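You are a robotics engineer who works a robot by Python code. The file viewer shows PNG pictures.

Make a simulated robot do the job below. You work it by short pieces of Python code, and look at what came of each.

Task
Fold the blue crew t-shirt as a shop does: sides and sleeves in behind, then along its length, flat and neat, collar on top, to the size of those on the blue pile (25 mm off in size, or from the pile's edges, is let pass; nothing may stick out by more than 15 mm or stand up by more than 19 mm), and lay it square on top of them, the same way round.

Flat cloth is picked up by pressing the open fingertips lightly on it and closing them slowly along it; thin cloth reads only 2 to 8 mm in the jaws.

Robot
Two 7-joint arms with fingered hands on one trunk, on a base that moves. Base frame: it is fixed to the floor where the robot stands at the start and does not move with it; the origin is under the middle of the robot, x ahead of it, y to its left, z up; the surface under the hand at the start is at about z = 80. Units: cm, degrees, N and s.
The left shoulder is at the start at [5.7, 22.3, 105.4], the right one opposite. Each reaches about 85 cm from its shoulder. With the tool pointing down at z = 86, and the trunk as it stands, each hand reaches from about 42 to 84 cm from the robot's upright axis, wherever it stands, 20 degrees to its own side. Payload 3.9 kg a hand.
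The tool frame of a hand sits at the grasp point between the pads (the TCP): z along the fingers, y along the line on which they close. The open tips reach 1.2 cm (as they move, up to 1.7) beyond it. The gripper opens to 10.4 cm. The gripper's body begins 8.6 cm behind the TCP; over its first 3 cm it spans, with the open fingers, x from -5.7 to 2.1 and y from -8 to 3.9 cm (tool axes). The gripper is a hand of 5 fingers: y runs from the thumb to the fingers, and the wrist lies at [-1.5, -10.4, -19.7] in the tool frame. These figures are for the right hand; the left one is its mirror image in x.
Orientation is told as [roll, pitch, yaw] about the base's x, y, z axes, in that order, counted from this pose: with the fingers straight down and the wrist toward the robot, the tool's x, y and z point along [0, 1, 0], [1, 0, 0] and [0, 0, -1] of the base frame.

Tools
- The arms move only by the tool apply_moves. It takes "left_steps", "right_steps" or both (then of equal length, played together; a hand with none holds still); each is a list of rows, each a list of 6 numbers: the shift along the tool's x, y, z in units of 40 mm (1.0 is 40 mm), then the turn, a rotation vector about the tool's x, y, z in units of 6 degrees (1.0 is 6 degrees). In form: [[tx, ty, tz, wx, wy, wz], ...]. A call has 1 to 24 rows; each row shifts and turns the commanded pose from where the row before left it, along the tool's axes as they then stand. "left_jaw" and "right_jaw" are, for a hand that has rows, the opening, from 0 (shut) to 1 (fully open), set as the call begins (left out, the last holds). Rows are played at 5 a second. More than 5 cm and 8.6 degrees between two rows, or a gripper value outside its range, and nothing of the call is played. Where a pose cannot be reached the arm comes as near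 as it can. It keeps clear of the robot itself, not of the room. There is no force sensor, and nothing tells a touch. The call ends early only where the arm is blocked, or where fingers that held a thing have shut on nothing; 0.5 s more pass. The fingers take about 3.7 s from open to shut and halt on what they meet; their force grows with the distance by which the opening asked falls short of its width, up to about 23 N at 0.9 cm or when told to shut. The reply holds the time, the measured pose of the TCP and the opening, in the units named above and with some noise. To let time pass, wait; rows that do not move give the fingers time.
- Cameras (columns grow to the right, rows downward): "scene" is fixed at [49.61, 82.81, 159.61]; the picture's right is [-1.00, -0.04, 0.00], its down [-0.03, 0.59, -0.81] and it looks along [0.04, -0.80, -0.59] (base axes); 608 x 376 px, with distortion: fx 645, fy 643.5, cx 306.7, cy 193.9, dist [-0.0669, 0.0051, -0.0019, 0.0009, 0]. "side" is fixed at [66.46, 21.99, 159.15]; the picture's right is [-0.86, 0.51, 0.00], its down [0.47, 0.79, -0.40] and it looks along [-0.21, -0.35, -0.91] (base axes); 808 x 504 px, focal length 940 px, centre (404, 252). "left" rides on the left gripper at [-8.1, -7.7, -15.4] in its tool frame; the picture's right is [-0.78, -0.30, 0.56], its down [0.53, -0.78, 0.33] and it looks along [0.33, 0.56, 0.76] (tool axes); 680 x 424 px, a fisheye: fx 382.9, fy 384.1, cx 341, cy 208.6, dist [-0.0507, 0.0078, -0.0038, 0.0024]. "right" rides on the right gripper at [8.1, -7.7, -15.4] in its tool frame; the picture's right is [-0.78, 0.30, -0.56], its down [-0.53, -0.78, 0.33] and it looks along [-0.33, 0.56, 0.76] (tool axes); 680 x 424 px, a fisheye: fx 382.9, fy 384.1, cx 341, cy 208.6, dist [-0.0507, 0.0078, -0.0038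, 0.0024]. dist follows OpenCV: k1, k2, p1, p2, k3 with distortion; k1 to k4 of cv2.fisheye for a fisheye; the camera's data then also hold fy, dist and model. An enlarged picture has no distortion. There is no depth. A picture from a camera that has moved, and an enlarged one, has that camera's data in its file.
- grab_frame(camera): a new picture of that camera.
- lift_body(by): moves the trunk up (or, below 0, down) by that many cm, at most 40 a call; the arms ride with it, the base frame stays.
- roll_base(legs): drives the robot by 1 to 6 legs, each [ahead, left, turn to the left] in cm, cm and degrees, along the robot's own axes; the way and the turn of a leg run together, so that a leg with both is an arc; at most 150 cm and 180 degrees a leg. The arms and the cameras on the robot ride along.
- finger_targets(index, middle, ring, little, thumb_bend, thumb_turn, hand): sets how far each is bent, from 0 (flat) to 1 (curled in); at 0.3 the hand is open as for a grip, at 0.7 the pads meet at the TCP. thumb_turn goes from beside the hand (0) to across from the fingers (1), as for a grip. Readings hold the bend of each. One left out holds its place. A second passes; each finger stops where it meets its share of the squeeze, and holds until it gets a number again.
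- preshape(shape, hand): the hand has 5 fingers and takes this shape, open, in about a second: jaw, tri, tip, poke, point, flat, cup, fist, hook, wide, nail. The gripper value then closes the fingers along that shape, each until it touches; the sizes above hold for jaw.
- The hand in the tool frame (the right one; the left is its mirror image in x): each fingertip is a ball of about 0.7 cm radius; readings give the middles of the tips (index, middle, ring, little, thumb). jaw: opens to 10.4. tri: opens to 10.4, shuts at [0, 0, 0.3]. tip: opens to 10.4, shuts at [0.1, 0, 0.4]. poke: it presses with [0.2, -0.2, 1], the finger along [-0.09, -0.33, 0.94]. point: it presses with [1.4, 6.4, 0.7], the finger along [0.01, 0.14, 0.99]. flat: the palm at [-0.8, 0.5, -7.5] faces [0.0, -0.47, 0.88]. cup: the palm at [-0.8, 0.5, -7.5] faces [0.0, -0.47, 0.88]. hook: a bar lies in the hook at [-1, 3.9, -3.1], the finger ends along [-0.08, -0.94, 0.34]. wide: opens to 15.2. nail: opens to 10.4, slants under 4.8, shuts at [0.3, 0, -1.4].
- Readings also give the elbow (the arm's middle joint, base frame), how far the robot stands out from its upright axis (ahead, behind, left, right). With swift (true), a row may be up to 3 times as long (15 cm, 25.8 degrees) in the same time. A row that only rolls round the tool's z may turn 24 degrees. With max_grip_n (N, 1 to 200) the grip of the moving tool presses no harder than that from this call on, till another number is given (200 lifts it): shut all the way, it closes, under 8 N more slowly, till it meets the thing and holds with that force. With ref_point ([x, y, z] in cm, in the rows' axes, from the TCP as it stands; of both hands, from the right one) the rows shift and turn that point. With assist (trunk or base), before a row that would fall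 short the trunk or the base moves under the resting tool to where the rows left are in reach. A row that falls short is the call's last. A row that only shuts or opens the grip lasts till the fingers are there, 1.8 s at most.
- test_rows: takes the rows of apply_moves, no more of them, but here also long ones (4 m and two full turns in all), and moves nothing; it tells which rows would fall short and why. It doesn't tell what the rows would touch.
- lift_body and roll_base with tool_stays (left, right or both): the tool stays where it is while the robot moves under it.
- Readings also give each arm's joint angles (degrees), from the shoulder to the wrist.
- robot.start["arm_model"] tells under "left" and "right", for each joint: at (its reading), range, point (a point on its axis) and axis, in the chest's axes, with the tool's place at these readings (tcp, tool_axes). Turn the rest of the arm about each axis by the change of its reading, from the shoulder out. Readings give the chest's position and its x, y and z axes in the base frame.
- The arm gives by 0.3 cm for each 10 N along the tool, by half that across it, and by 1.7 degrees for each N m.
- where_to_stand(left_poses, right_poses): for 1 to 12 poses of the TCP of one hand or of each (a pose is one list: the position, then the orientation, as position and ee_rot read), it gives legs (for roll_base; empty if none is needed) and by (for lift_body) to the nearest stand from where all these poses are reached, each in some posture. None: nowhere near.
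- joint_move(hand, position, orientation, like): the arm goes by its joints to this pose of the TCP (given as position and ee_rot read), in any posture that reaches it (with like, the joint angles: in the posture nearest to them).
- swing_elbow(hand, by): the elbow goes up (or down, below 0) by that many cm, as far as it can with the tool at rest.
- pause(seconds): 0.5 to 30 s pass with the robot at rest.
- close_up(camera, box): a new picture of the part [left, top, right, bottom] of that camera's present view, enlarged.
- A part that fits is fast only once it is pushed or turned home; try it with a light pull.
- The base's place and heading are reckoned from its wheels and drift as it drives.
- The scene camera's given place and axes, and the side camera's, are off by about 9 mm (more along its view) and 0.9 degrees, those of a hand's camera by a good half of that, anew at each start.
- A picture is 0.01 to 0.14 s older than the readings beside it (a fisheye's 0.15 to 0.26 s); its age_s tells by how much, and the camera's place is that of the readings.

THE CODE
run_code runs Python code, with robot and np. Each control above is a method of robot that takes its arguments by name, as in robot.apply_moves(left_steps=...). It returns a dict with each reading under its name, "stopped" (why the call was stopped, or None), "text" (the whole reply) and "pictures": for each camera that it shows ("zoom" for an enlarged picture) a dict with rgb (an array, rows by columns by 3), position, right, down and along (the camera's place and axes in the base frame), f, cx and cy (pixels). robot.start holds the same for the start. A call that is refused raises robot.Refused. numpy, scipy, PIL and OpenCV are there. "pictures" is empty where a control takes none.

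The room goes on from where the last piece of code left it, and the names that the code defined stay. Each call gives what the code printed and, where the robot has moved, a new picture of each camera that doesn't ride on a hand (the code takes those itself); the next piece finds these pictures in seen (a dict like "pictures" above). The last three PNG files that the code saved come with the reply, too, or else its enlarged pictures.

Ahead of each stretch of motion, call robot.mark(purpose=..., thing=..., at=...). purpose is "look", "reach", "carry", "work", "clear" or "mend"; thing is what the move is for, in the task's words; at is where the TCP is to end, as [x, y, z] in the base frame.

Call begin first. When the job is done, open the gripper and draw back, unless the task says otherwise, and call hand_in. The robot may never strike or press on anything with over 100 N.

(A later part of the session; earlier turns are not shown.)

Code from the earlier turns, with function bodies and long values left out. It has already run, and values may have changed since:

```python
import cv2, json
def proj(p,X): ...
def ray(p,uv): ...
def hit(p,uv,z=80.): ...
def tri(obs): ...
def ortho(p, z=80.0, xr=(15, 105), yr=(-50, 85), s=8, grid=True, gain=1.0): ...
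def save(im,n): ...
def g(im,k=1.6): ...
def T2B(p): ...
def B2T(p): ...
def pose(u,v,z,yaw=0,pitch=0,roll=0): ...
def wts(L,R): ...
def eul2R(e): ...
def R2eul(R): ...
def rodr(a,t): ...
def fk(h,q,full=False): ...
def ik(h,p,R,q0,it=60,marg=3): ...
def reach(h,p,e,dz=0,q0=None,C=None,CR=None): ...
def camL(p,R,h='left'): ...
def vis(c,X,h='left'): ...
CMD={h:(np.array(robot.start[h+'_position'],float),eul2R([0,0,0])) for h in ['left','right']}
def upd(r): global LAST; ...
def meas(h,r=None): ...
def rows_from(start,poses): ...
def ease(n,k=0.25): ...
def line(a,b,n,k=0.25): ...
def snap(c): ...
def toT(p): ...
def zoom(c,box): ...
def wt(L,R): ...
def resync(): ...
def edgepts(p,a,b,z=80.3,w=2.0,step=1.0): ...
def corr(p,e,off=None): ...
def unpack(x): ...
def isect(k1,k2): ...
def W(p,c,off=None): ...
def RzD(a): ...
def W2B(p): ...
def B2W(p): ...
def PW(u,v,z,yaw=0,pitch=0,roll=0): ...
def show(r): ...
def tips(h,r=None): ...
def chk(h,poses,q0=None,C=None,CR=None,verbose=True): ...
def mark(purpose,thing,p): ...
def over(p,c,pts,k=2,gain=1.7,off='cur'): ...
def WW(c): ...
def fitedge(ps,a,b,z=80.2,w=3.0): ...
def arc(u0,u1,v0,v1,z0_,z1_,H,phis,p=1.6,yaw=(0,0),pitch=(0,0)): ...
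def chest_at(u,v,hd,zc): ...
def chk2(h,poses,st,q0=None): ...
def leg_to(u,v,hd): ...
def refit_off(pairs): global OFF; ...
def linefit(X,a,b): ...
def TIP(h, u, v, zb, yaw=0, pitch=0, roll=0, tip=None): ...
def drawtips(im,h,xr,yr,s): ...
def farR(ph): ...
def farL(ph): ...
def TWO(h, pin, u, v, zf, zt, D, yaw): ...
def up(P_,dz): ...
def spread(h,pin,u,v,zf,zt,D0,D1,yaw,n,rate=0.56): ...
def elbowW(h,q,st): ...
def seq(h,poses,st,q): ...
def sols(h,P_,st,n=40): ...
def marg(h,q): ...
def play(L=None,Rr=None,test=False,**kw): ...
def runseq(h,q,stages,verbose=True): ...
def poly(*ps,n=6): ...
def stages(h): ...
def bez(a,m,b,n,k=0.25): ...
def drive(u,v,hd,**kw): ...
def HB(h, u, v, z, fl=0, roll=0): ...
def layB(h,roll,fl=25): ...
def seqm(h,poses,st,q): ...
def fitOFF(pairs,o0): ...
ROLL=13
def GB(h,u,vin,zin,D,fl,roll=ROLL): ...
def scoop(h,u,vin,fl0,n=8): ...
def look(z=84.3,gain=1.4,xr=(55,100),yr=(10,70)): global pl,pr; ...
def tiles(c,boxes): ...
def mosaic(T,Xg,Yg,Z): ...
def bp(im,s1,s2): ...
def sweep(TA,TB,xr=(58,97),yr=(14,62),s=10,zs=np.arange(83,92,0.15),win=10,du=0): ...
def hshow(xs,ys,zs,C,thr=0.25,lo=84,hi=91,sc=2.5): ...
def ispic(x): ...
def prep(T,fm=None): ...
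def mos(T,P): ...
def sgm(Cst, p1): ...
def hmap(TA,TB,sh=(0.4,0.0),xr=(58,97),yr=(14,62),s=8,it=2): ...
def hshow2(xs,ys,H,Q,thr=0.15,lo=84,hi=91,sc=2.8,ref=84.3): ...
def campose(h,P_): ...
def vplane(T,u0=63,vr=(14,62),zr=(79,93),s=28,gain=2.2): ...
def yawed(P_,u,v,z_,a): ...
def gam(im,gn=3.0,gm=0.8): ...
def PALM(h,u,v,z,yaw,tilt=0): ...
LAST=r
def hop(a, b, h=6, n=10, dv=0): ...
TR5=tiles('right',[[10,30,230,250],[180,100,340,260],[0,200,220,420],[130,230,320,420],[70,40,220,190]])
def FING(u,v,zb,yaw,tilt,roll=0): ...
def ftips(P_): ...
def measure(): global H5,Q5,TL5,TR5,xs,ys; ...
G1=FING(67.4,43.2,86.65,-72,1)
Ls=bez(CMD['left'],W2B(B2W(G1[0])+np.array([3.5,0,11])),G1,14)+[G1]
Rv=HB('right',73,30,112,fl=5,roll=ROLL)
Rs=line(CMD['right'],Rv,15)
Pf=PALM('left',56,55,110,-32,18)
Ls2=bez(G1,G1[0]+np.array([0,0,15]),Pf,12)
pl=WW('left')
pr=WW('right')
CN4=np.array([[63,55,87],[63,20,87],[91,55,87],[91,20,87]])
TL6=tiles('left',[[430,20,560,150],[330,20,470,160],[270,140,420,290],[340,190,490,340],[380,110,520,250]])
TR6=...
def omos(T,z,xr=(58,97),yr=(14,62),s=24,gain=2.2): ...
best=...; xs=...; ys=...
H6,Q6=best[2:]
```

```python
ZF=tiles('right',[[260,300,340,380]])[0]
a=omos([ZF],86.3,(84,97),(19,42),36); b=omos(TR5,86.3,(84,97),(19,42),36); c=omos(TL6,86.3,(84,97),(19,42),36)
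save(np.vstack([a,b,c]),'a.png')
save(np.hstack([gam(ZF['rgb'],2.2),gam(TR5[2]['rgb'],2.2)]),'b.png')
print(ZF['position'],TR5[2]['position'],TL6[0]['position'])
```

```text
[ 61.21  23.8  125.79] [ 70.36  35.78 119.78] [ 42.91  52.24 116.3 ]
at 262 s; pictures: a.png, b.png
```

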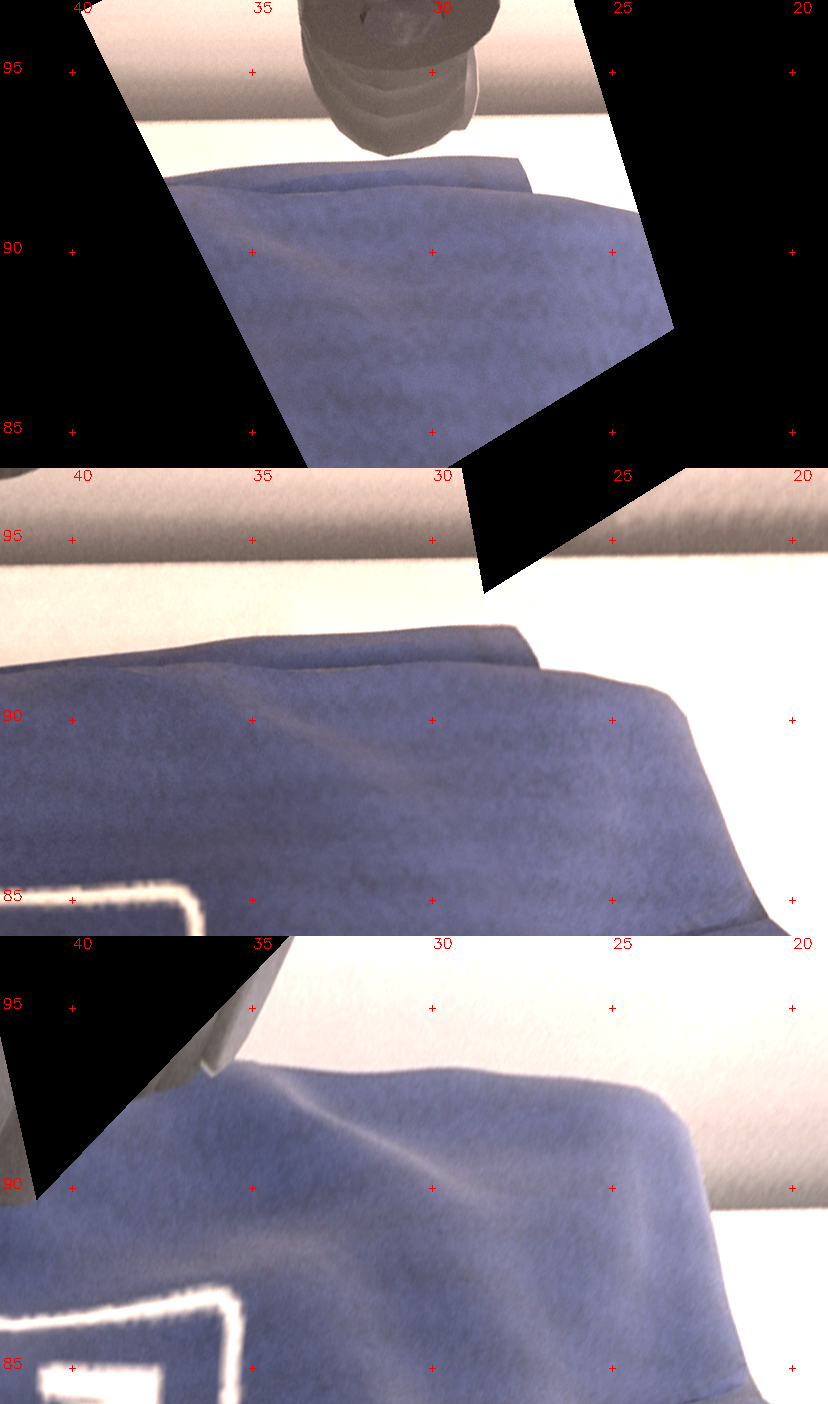

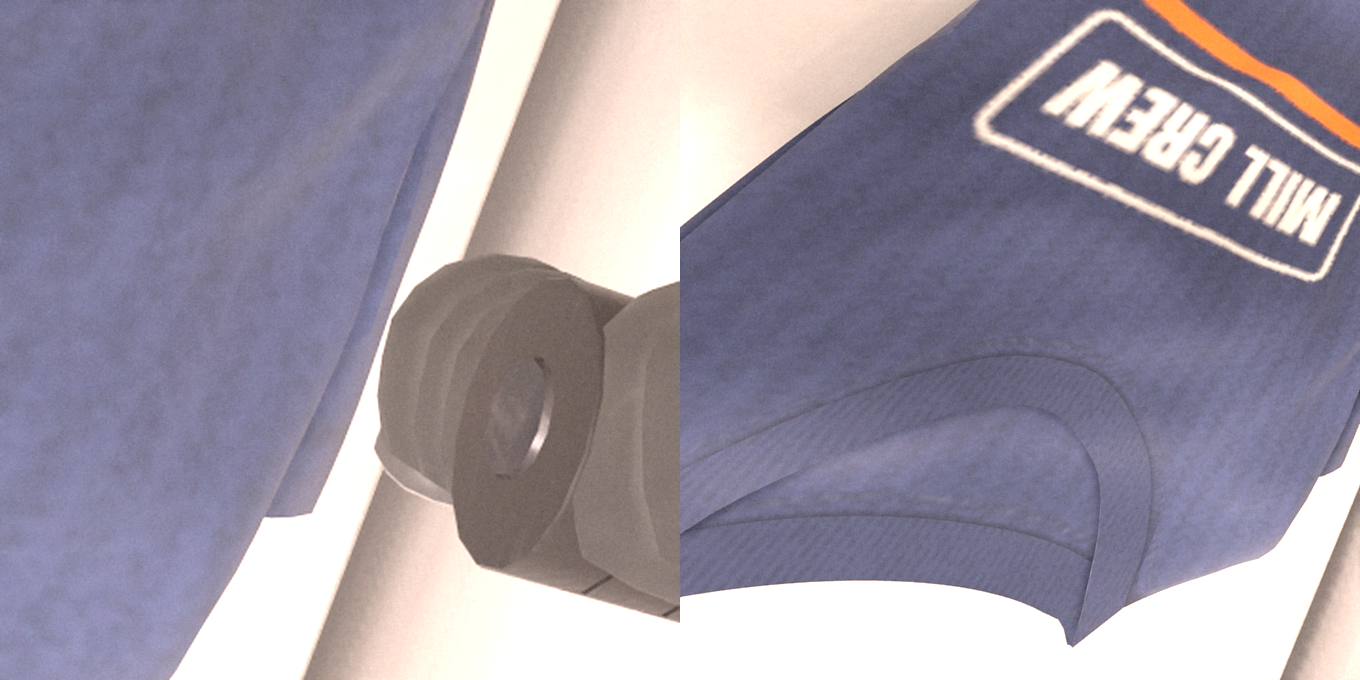

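```python
FR=np.array(LAST['right_fingertips']); print(FR)
def RF(u,v,zb,fl=5,roll=3):
    R=HB('right',0,0,0,fl,roll)[1]
    return (W2B([u,v,zb+0.7])-R@FR[0],R)
def rtips(P_): return np.array([B2W(P_[0]+P_[1]@t) for t in FR])
K1=RF(85.9,24.7,85.98); K2=RF(87.3,24.6,85.98)
print(rtips(K1).round(1))
Rs=bez(CMD['right'],K1[0]+np.array([0,0,14]),K1,14)+[K1]+line(K1,K2,4)
chk('right',Rs); t=play(None,Rs,test=True)
ZN0=tiles('left',[[470,20,560,110]])[0]
```

```text
[[ 0.57  3.85  0.45]
 [-1.07  3.78  0.45]
 [-2.82  3.8  -0.01]
 [-4.36  3.99 -1.25]
 [ 0.05 -3.96  0.26]]
[[85.9 24.7 86.7]
 [87.5 24.6 86.8]
 [89.3 24.7 87.3]
 [90.7 25.  88.6]
 [86.4 16.9 87.6]]
right [np.float64(0.0), np.float64(0.0), np.float64(0.0), np.float64(0.0), np.float64(0.0), np.float64(0.0), np.float64(0.0), np.float64(0.0), np.float64(0.0), np.float64(0.0), np.float64(0.0), np.float64(0.0), np.float64(0.0), np.float64(0.0), np.float64(0.0), np.float64(0.0), np.float64(0.0), np.float64(0.0), np.float64(0.0)] [ 78.  50. -87.  54. -63.  63. 108.]
every row is in reach
right fingertips at the last pose, as now bent (base frame): [[72.3, 54.7, 86.8], [73.9, 55.3, 86.9], [75.4, 55.9, 87.4], [76.7, 56.7, 88.7], [75.6, 47.6, 87.6]]
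at 262 s; pictures: scene, side, 521_zoom.png
```

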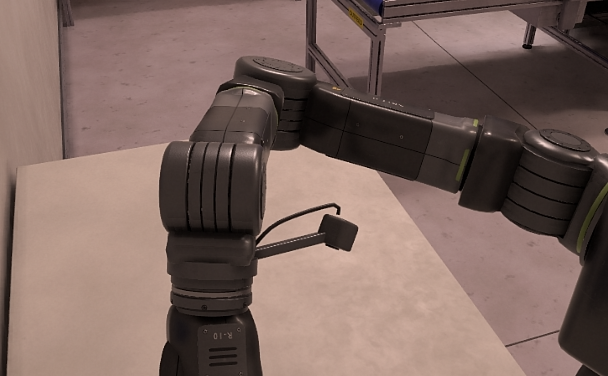

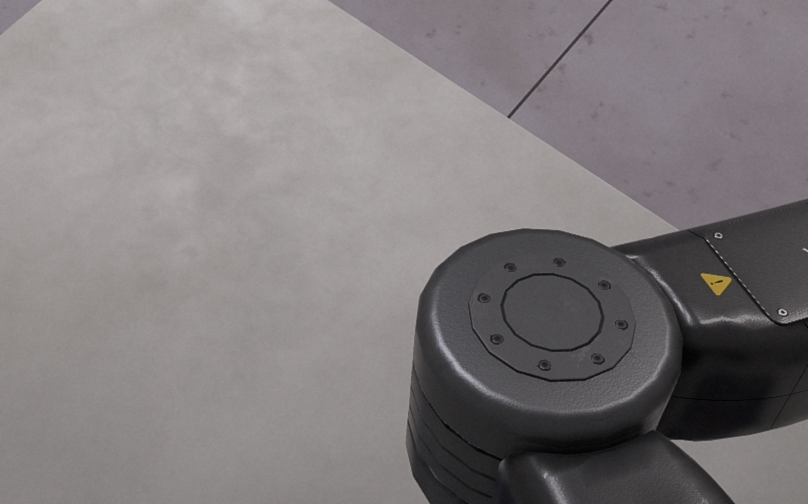

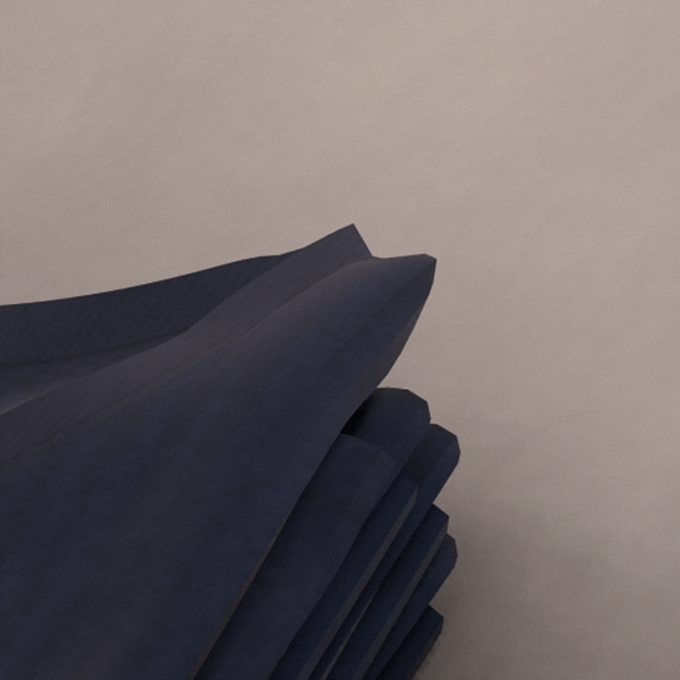

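```python
mark('mend','blue crew t-shirt',K2[0]); r=play(None,Rs); print(tips('right'))
ZN1=tiles('left',[[470,20,560,110]])[0]
pl=WW('left'); pr=WW('right')
save(np.hstack([gam(ZN0['rgb'],2.2),gam(ZN1['rgb'],2.2)]),'a.png')
ZC=tiles('left',[[330,10,470,150]])[0]
save(np.hstack([gam(ZC['rgb'],2.2),gam(zoom('right',[200,130,440,370])['rgb'],2.2)]),'b.png')
```

```text
t 266.4 stopped None
left W [ 56.21  53.84 102.52] rot [  0.1 -10.3 -31.8] open 9.61 err [-0.06 -0.04 -0.01] q [107.4, 48.9, -106.8, 123.7, 74.9, -36.1, 28.7]
right W [87.82 20.73 87.63] rot [-2.9  5.  90. ] open 6.42 err [-0.   -0.07  0.14] q [77.0, 50.3, -84.6, 55.0, -64.8, 64.1, 108.5]
base W [20.75 31.93] 24.5 chest [ 18.82  30.95 119.31] 1.6
[[87.21 24.49 86.83]
 [88.92 24.47 86.91]
 [90.64 24.53 87.45]
 [92.12 24.83 88.75]
 [87.78 16.77 87.71]]
at 267 s; pictures: scene, side, a.png, b.png
```

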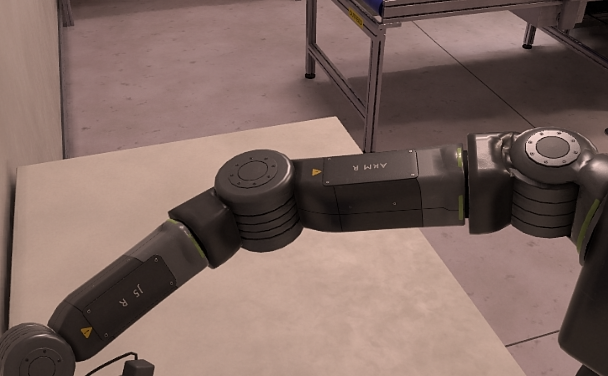

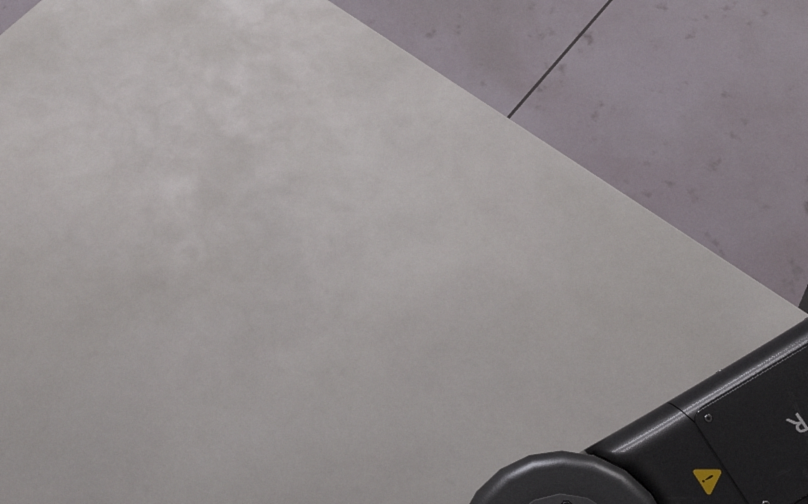

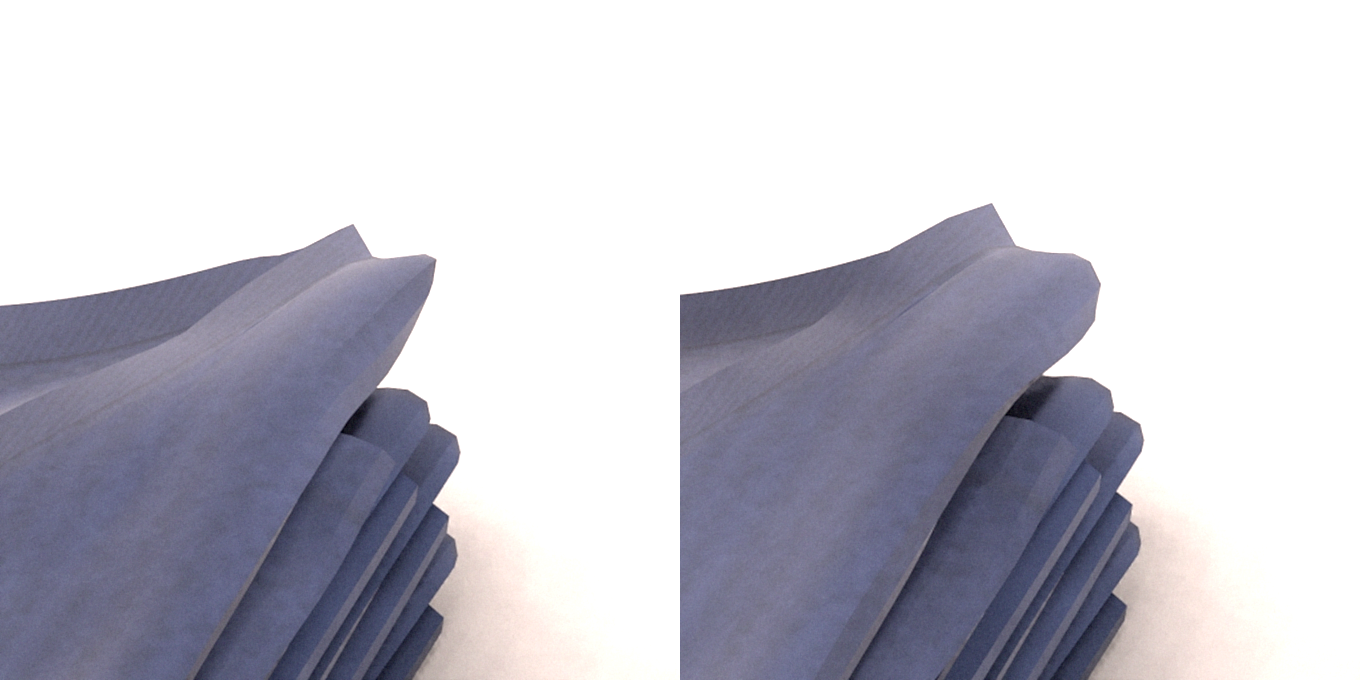

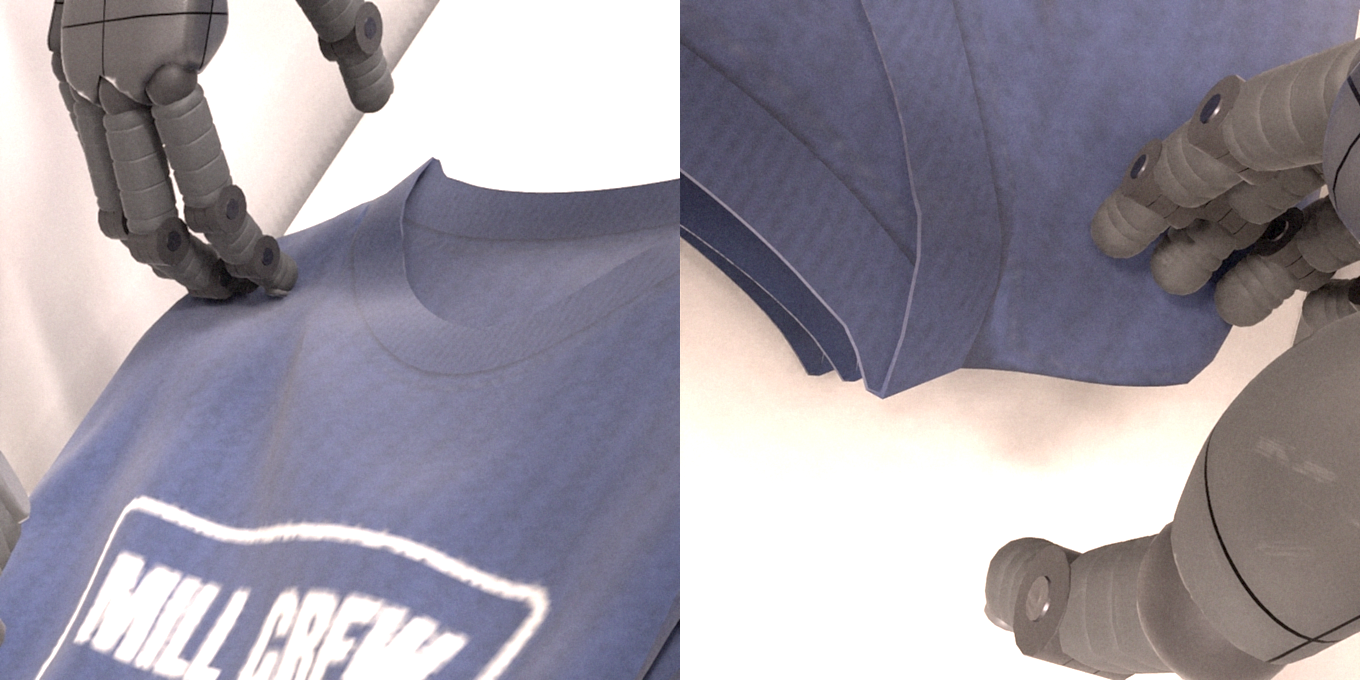

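```python
K3=HB('right',87.5,25,106,fl=5,roll=3)
Rs=bez(K2,K2[0]+np.array([0,0,10]),K3,9)
t=play(None,Rs,test=True)
if 'every row' in t['text']:
    mark('clear','blue crew t-shirt',K3[0]); r=play(None,Rs)
    pr=WW('right'); print(pr['position'],proj(pr,np.array([[92,28,86.3],[63,26,86.3],[91,55,87],[77,19,86]])))
    save(cv2.resize(g(pr['rgb'],1.5),None,fx=1.6,fy=1.6),'a.png')
```

```text
every row is in reach
right fingertips at the last pose, as now bent (base frame): [[70.4, 58.5, 105.2], [72.0, 59.2, 105.4], [73.5, 59.7, 105.9], [74.8, 60.5, 107.2], [73.7, 51.5, 106.1]]
t 269.0 stopped None
left W [ 56.23  53.85 102.52] rot [  0.1 -10.3 -31.8] open 9.61 err [-0.04 -0.03 -0.01] q [107.3, 48.9, -106.8, 123.7, 74.7, -36.1, 28.8]
right W [ 87.49  25.05 106.12] rot [-3.   5.2 89.9] open 6.26 err [-0.01  0.05  0.12] q [97.2, 47.9, -85.1, 58.6, -67.0, 79.1, 123.8]
base W [20.75 31.93] 24.5 chest [ 18.86  30.98 119.39] 1.6
[ 78.42  18.85 121.8 ] [[275.47 289.08]
 [ 31.92 142.6 ]
 [359.65 101.28]
 [101.83 290.21]]
at 269 s; pictures: scene, side, a.png
```

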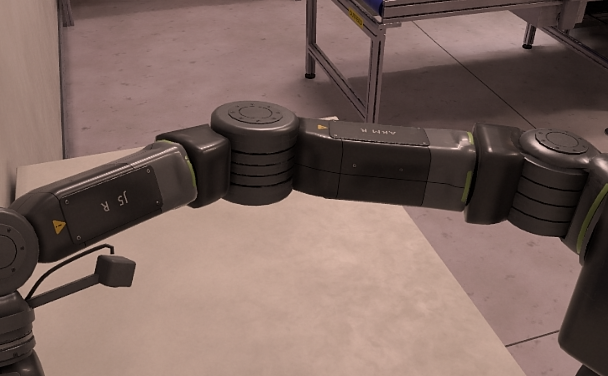

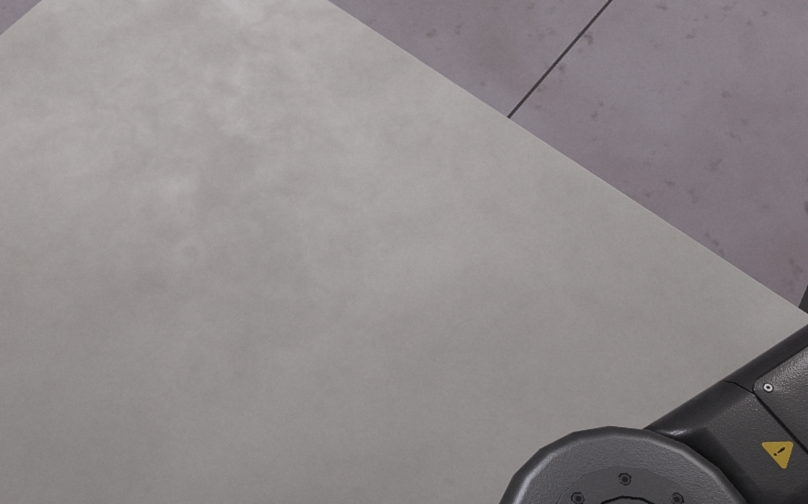

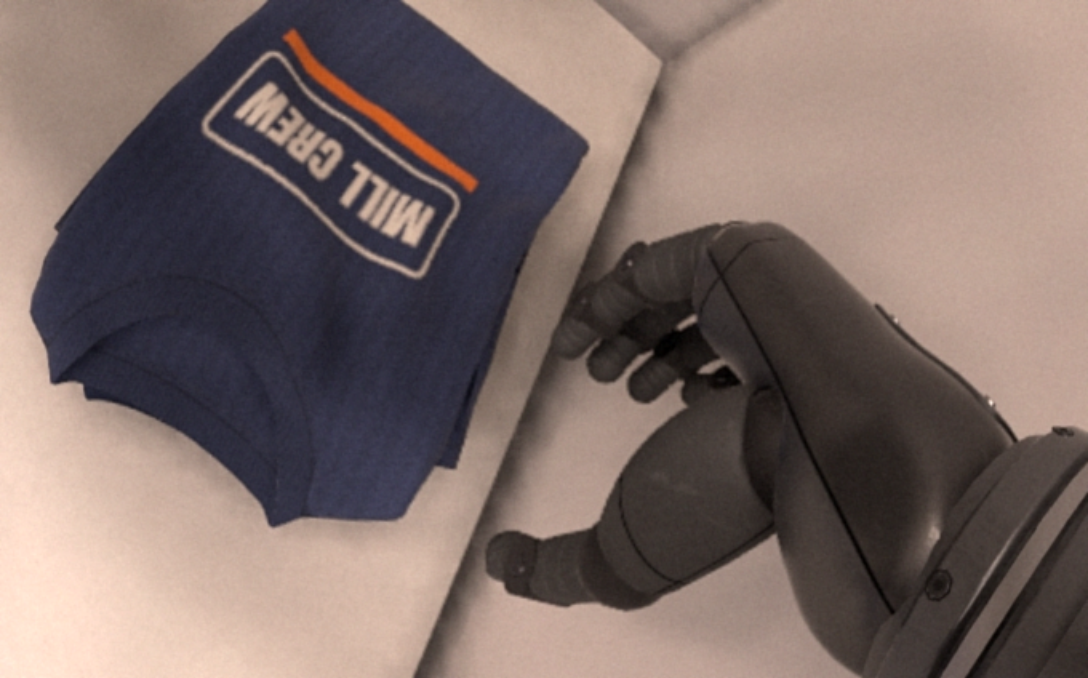

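```python
TR7=tiles('right',[[10,90,190,270],[90,0,270,180],[220,20,380,180],[220,150,350,280],[130,200,300,370]])
TL7=tiles('left',[[430,20,560,150],[330,20,470,160],[270,140,420,290],[340,190,490,340],[380,110,520,250]])
save(omos(TR7,86.5),'a.png')
best=None
for sh in [(-0.3,-0.3),(0,0),(0.2,0.2),(0.4,0.4),(0.6,0.6)]:
    xs,ys,H_,Q_=hmap(TL7,TR7,sh=sh,it=2); q=Q_[64:250,56:300].mean(); print(sh,q)
    if best is None or q>best[0]: best=(q,sh,H_,Q_)
H7,Q7=best[2:]
save(hshow2(xs,ys,H7,Q7,ref=85.7),'b.png')
save(np.vstack([omos(TR7,86.3,(84,97),(19,42),36),omos(TL7,86.3,(84,97),(19,42),36)]),'c.png')
```

```text
(-0.3, -0.3) 0.33264178
(0, 0) 0.3264323
(0.2, 0.2) 0.36485523
(0.4, 0.4) 0.46561968
(0.6, 0.6) 0.43537065
at 269 s; pictures: a.png, b.png, c.png
```

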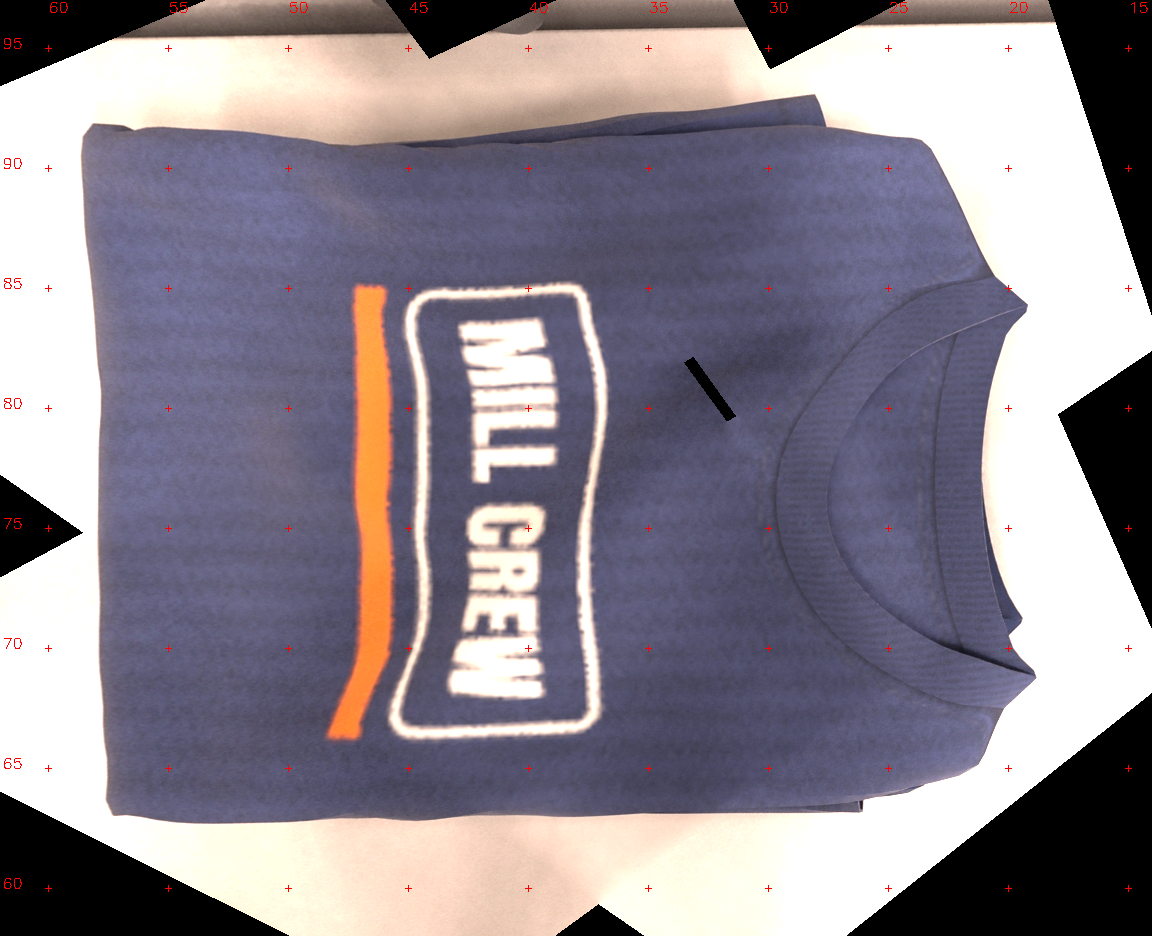

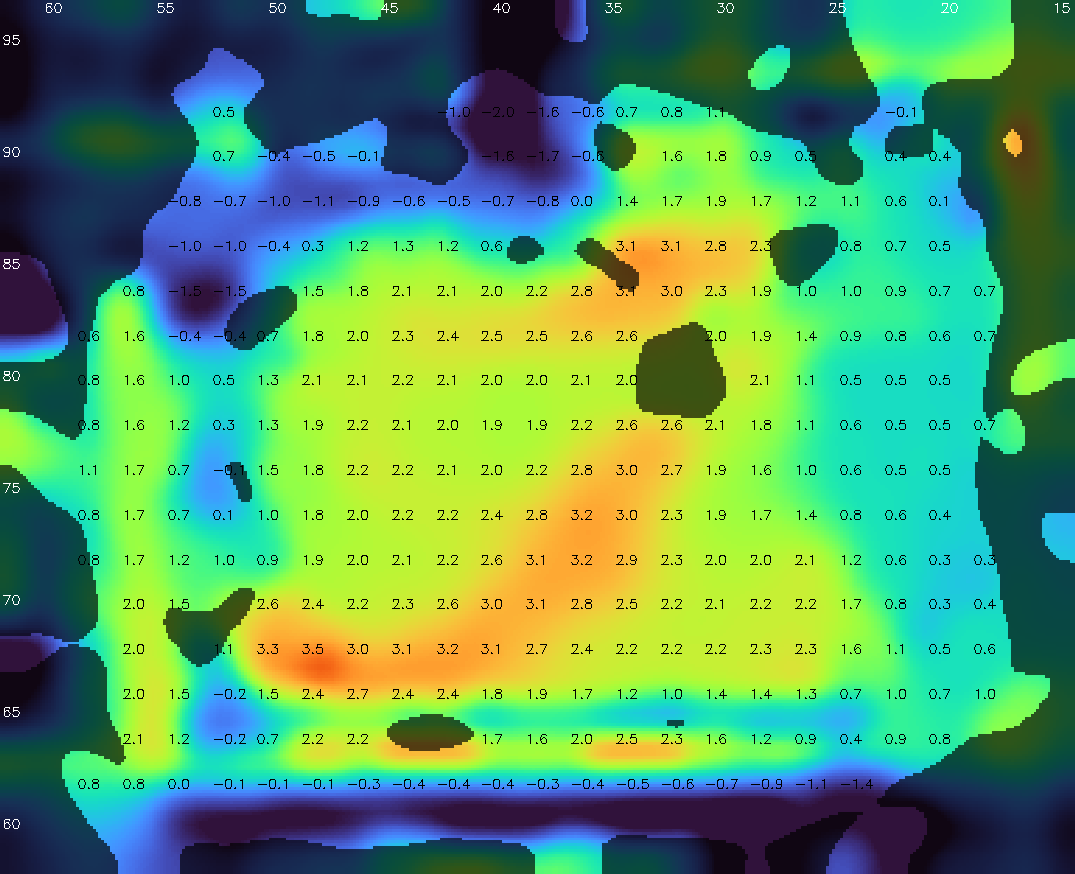

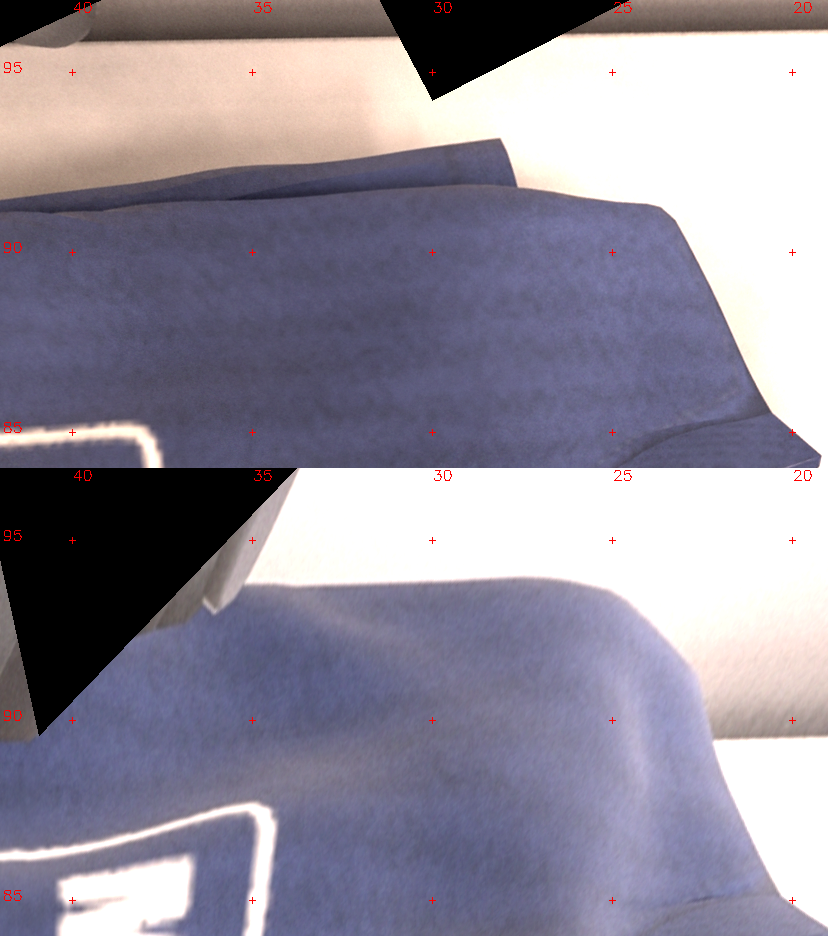

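```python
K4=RF(88.7,25.4,85.95,5,10); K5=RF(90.2,25.3,85.95,5,10)
print(rtips(K4).round(1))
Rs=bez(CMD['right'],K4[0]+np.array([0,0,9]),K4,10)+[K4]+line(K4,K5,4)
t=play(None,Rs,test=True)
if 'every row' in t['text']:
    mark('mend','blue crew t-shirt',K5[0]); r=play(None,Rs); print(tips('right'))
    ZN2=tiles('left',[[470,20,560,110]])[0]
    save(np.hstack([gam(ZN1['rgb'],2.2),gam(ZN2['rgb'],2.2)]),'a.png')
    ZC=tiles('left',[[330,10,470,150]])[0]; ZD=tiles('right',[[220,110,460,350]])[0]
    save(np.hstack([gam(ZC['rgb'],2.2),gam(ZD['rgb'],2.2)]),'b.png')
```

```text
[[88.7 25.4 86.6]
 [90.3 25.3 86.9]
 [92.  25.4 87.7]
 [93.3 25.7 89.2]
 [89.1 17.6 87.6]]
every row is in reach
right fingertips at the last pose, as now bent (base frame): [[74.8, 56.4, 86.8], [76.3, 57.1, 87.1], [77.8, 57.6, 87.8], [78.9, 58.4, 89.2], [78.0, 49.3, 87.7]]
t 272.5 stopped None
left W [ 56.21  53.86 102.52] rot [  0.1 -10.3 -31.8] open 9.61 err [-0.07 -0.02 -0.01] q [107.2, 48.8, -106.8, 123.6, 74.8, -36.0, 28.7]
right W [90.56 21.56 87.72] rot [-10.    4.5  89.5] open 6.39 err [-0.07  0.06  0.2 ] q [76.6, 49.0, -83.9, 53.8, -66.9, 58.5, 105.6]
base W [20.75 31.93] 24.5 chest [ 18.78  30.95 119.39] 1.6
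[[89.94 25.46 86.74]
 [91.76 25.41 87.18]
 [93.37 25.37 87.92]
 [94.67 25.66 89.39]
 [90.51 17.6  87.77]]
at 273 s; pictures: scene, side, a.png, b.png
```

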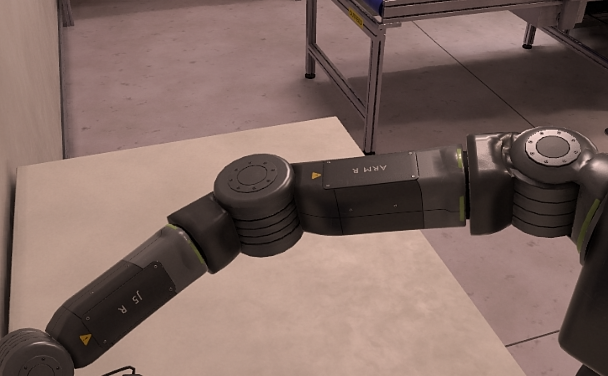

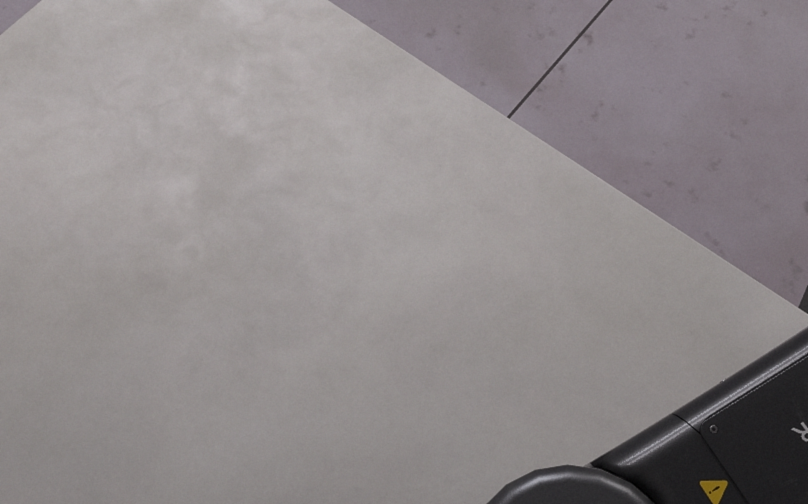

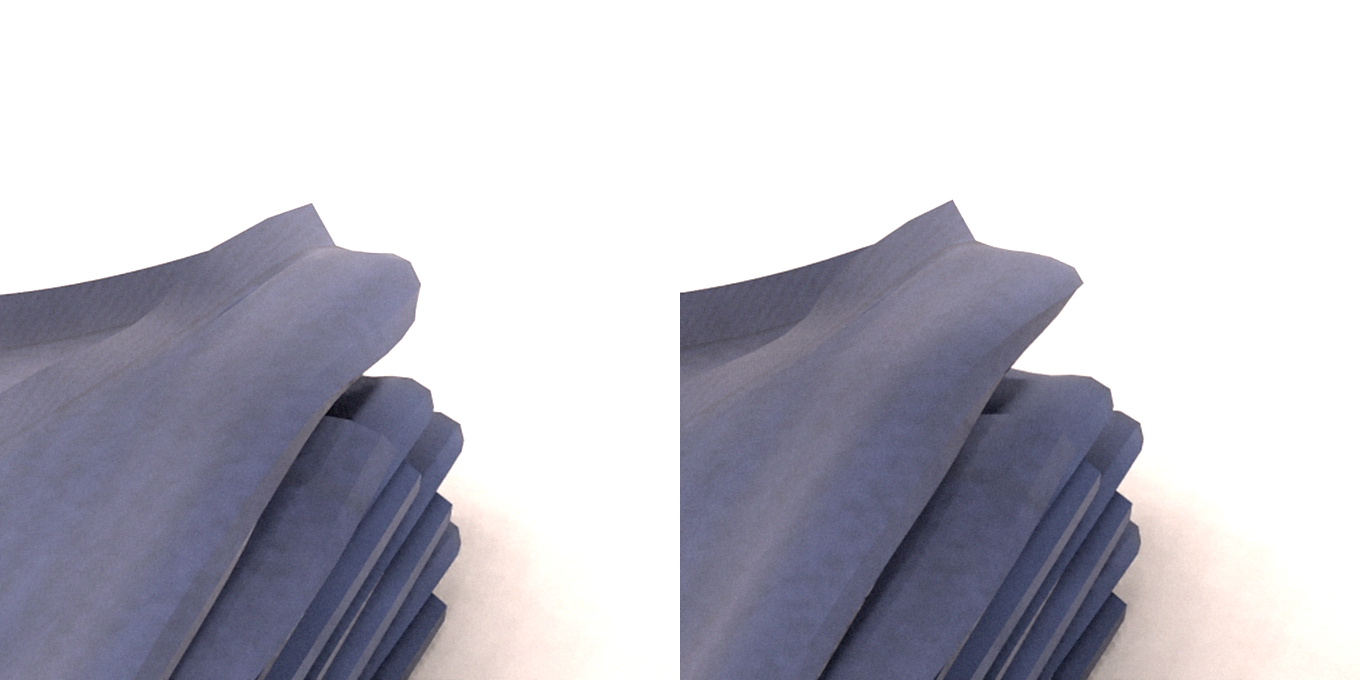

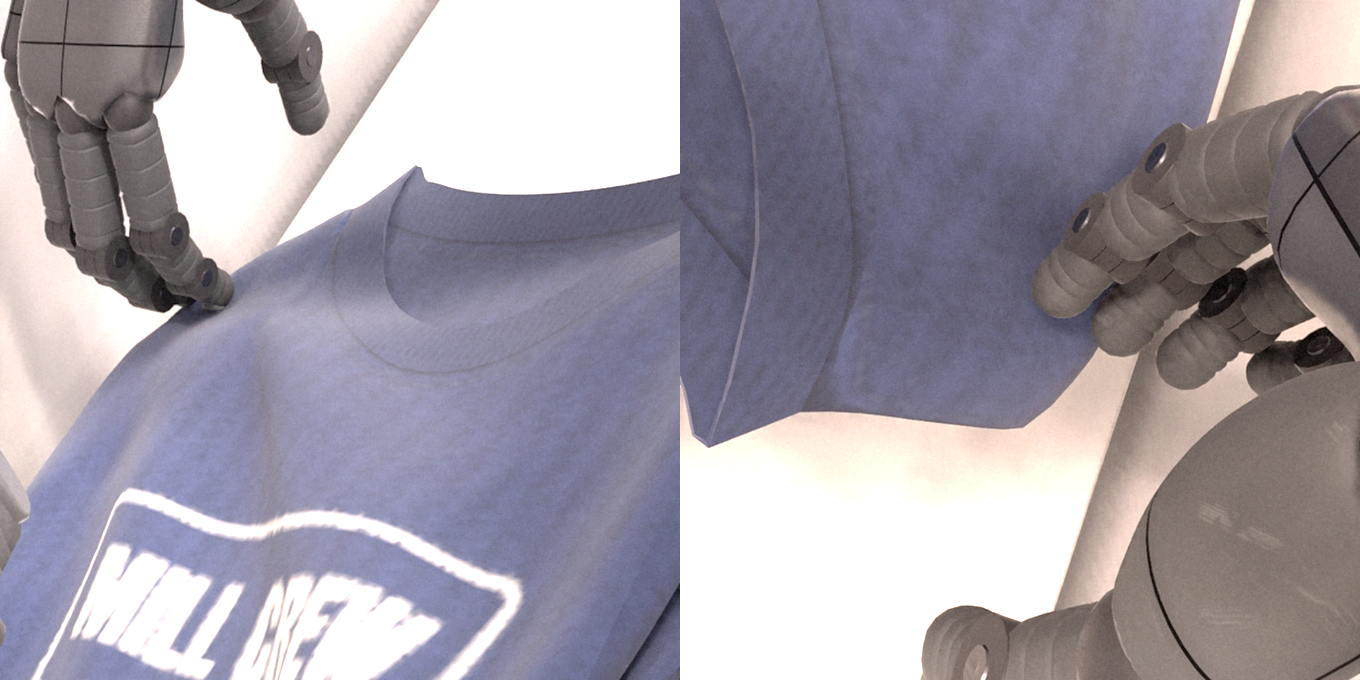

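```python
Rs=bez(K5,K5[0]+np.array([0,0,10]),K3,9)
mark('clear','blue crew t-shirt',K3[0]); r=play(None,Rs)
def measure2(hm=True):
    global TR8,TL8,H8,Q8,xs,ys
    TR8=tiles('right',[[10,90,190,270],[90,0,270,180],[220,20,380,180],[220,150,350,280],[130,200,300,370],[130,110,280,260]])
    TL8=tiles('left',[[430,20,560,150],[330,20,470,160],[270,140,420,290],[340,190,490,340],[380,110,520,250]])
    save(omos(TR8,86.5),'a.png')
    if hm:
        xs,ys,H8,Q8=hmap(TL8,TR8,sh=(0.45,0.45),it=2)
        save(hshow2(xs,ys,H8,Q8,ref=85.7),'b.png')
    save(np.vstack([omos(TR8,86.3,(84,97),(19,42),36),omos(TL8,86.3,(84,97),(19,42),36)]),'c.png')
measure2()
```

```text
t 275.2 stopped None
left W [ 56.24  53.86 102.51] rot [  0.1 -10.3 -31.8] open 9.61 err [-0.04 -0.02 -0.02] q [107.3, 48.9, -106.8, 123.7, 74.8, -36.1, 28.8]
right W [ 87.48  25.07 106.08] rot [-3.3  5.3 90. ] open 6.35 err [-0.02  0.07  0.08] q [97.5, 48.0, -85.7, 59.0, -66.9, 78.6, 123.8]
base W [20.75 31.93] 24.5 chest [ 18.86  30.98 119.37] 1.6
at 275 s; pictures: scene, side, a.png, b.png, c.png
```

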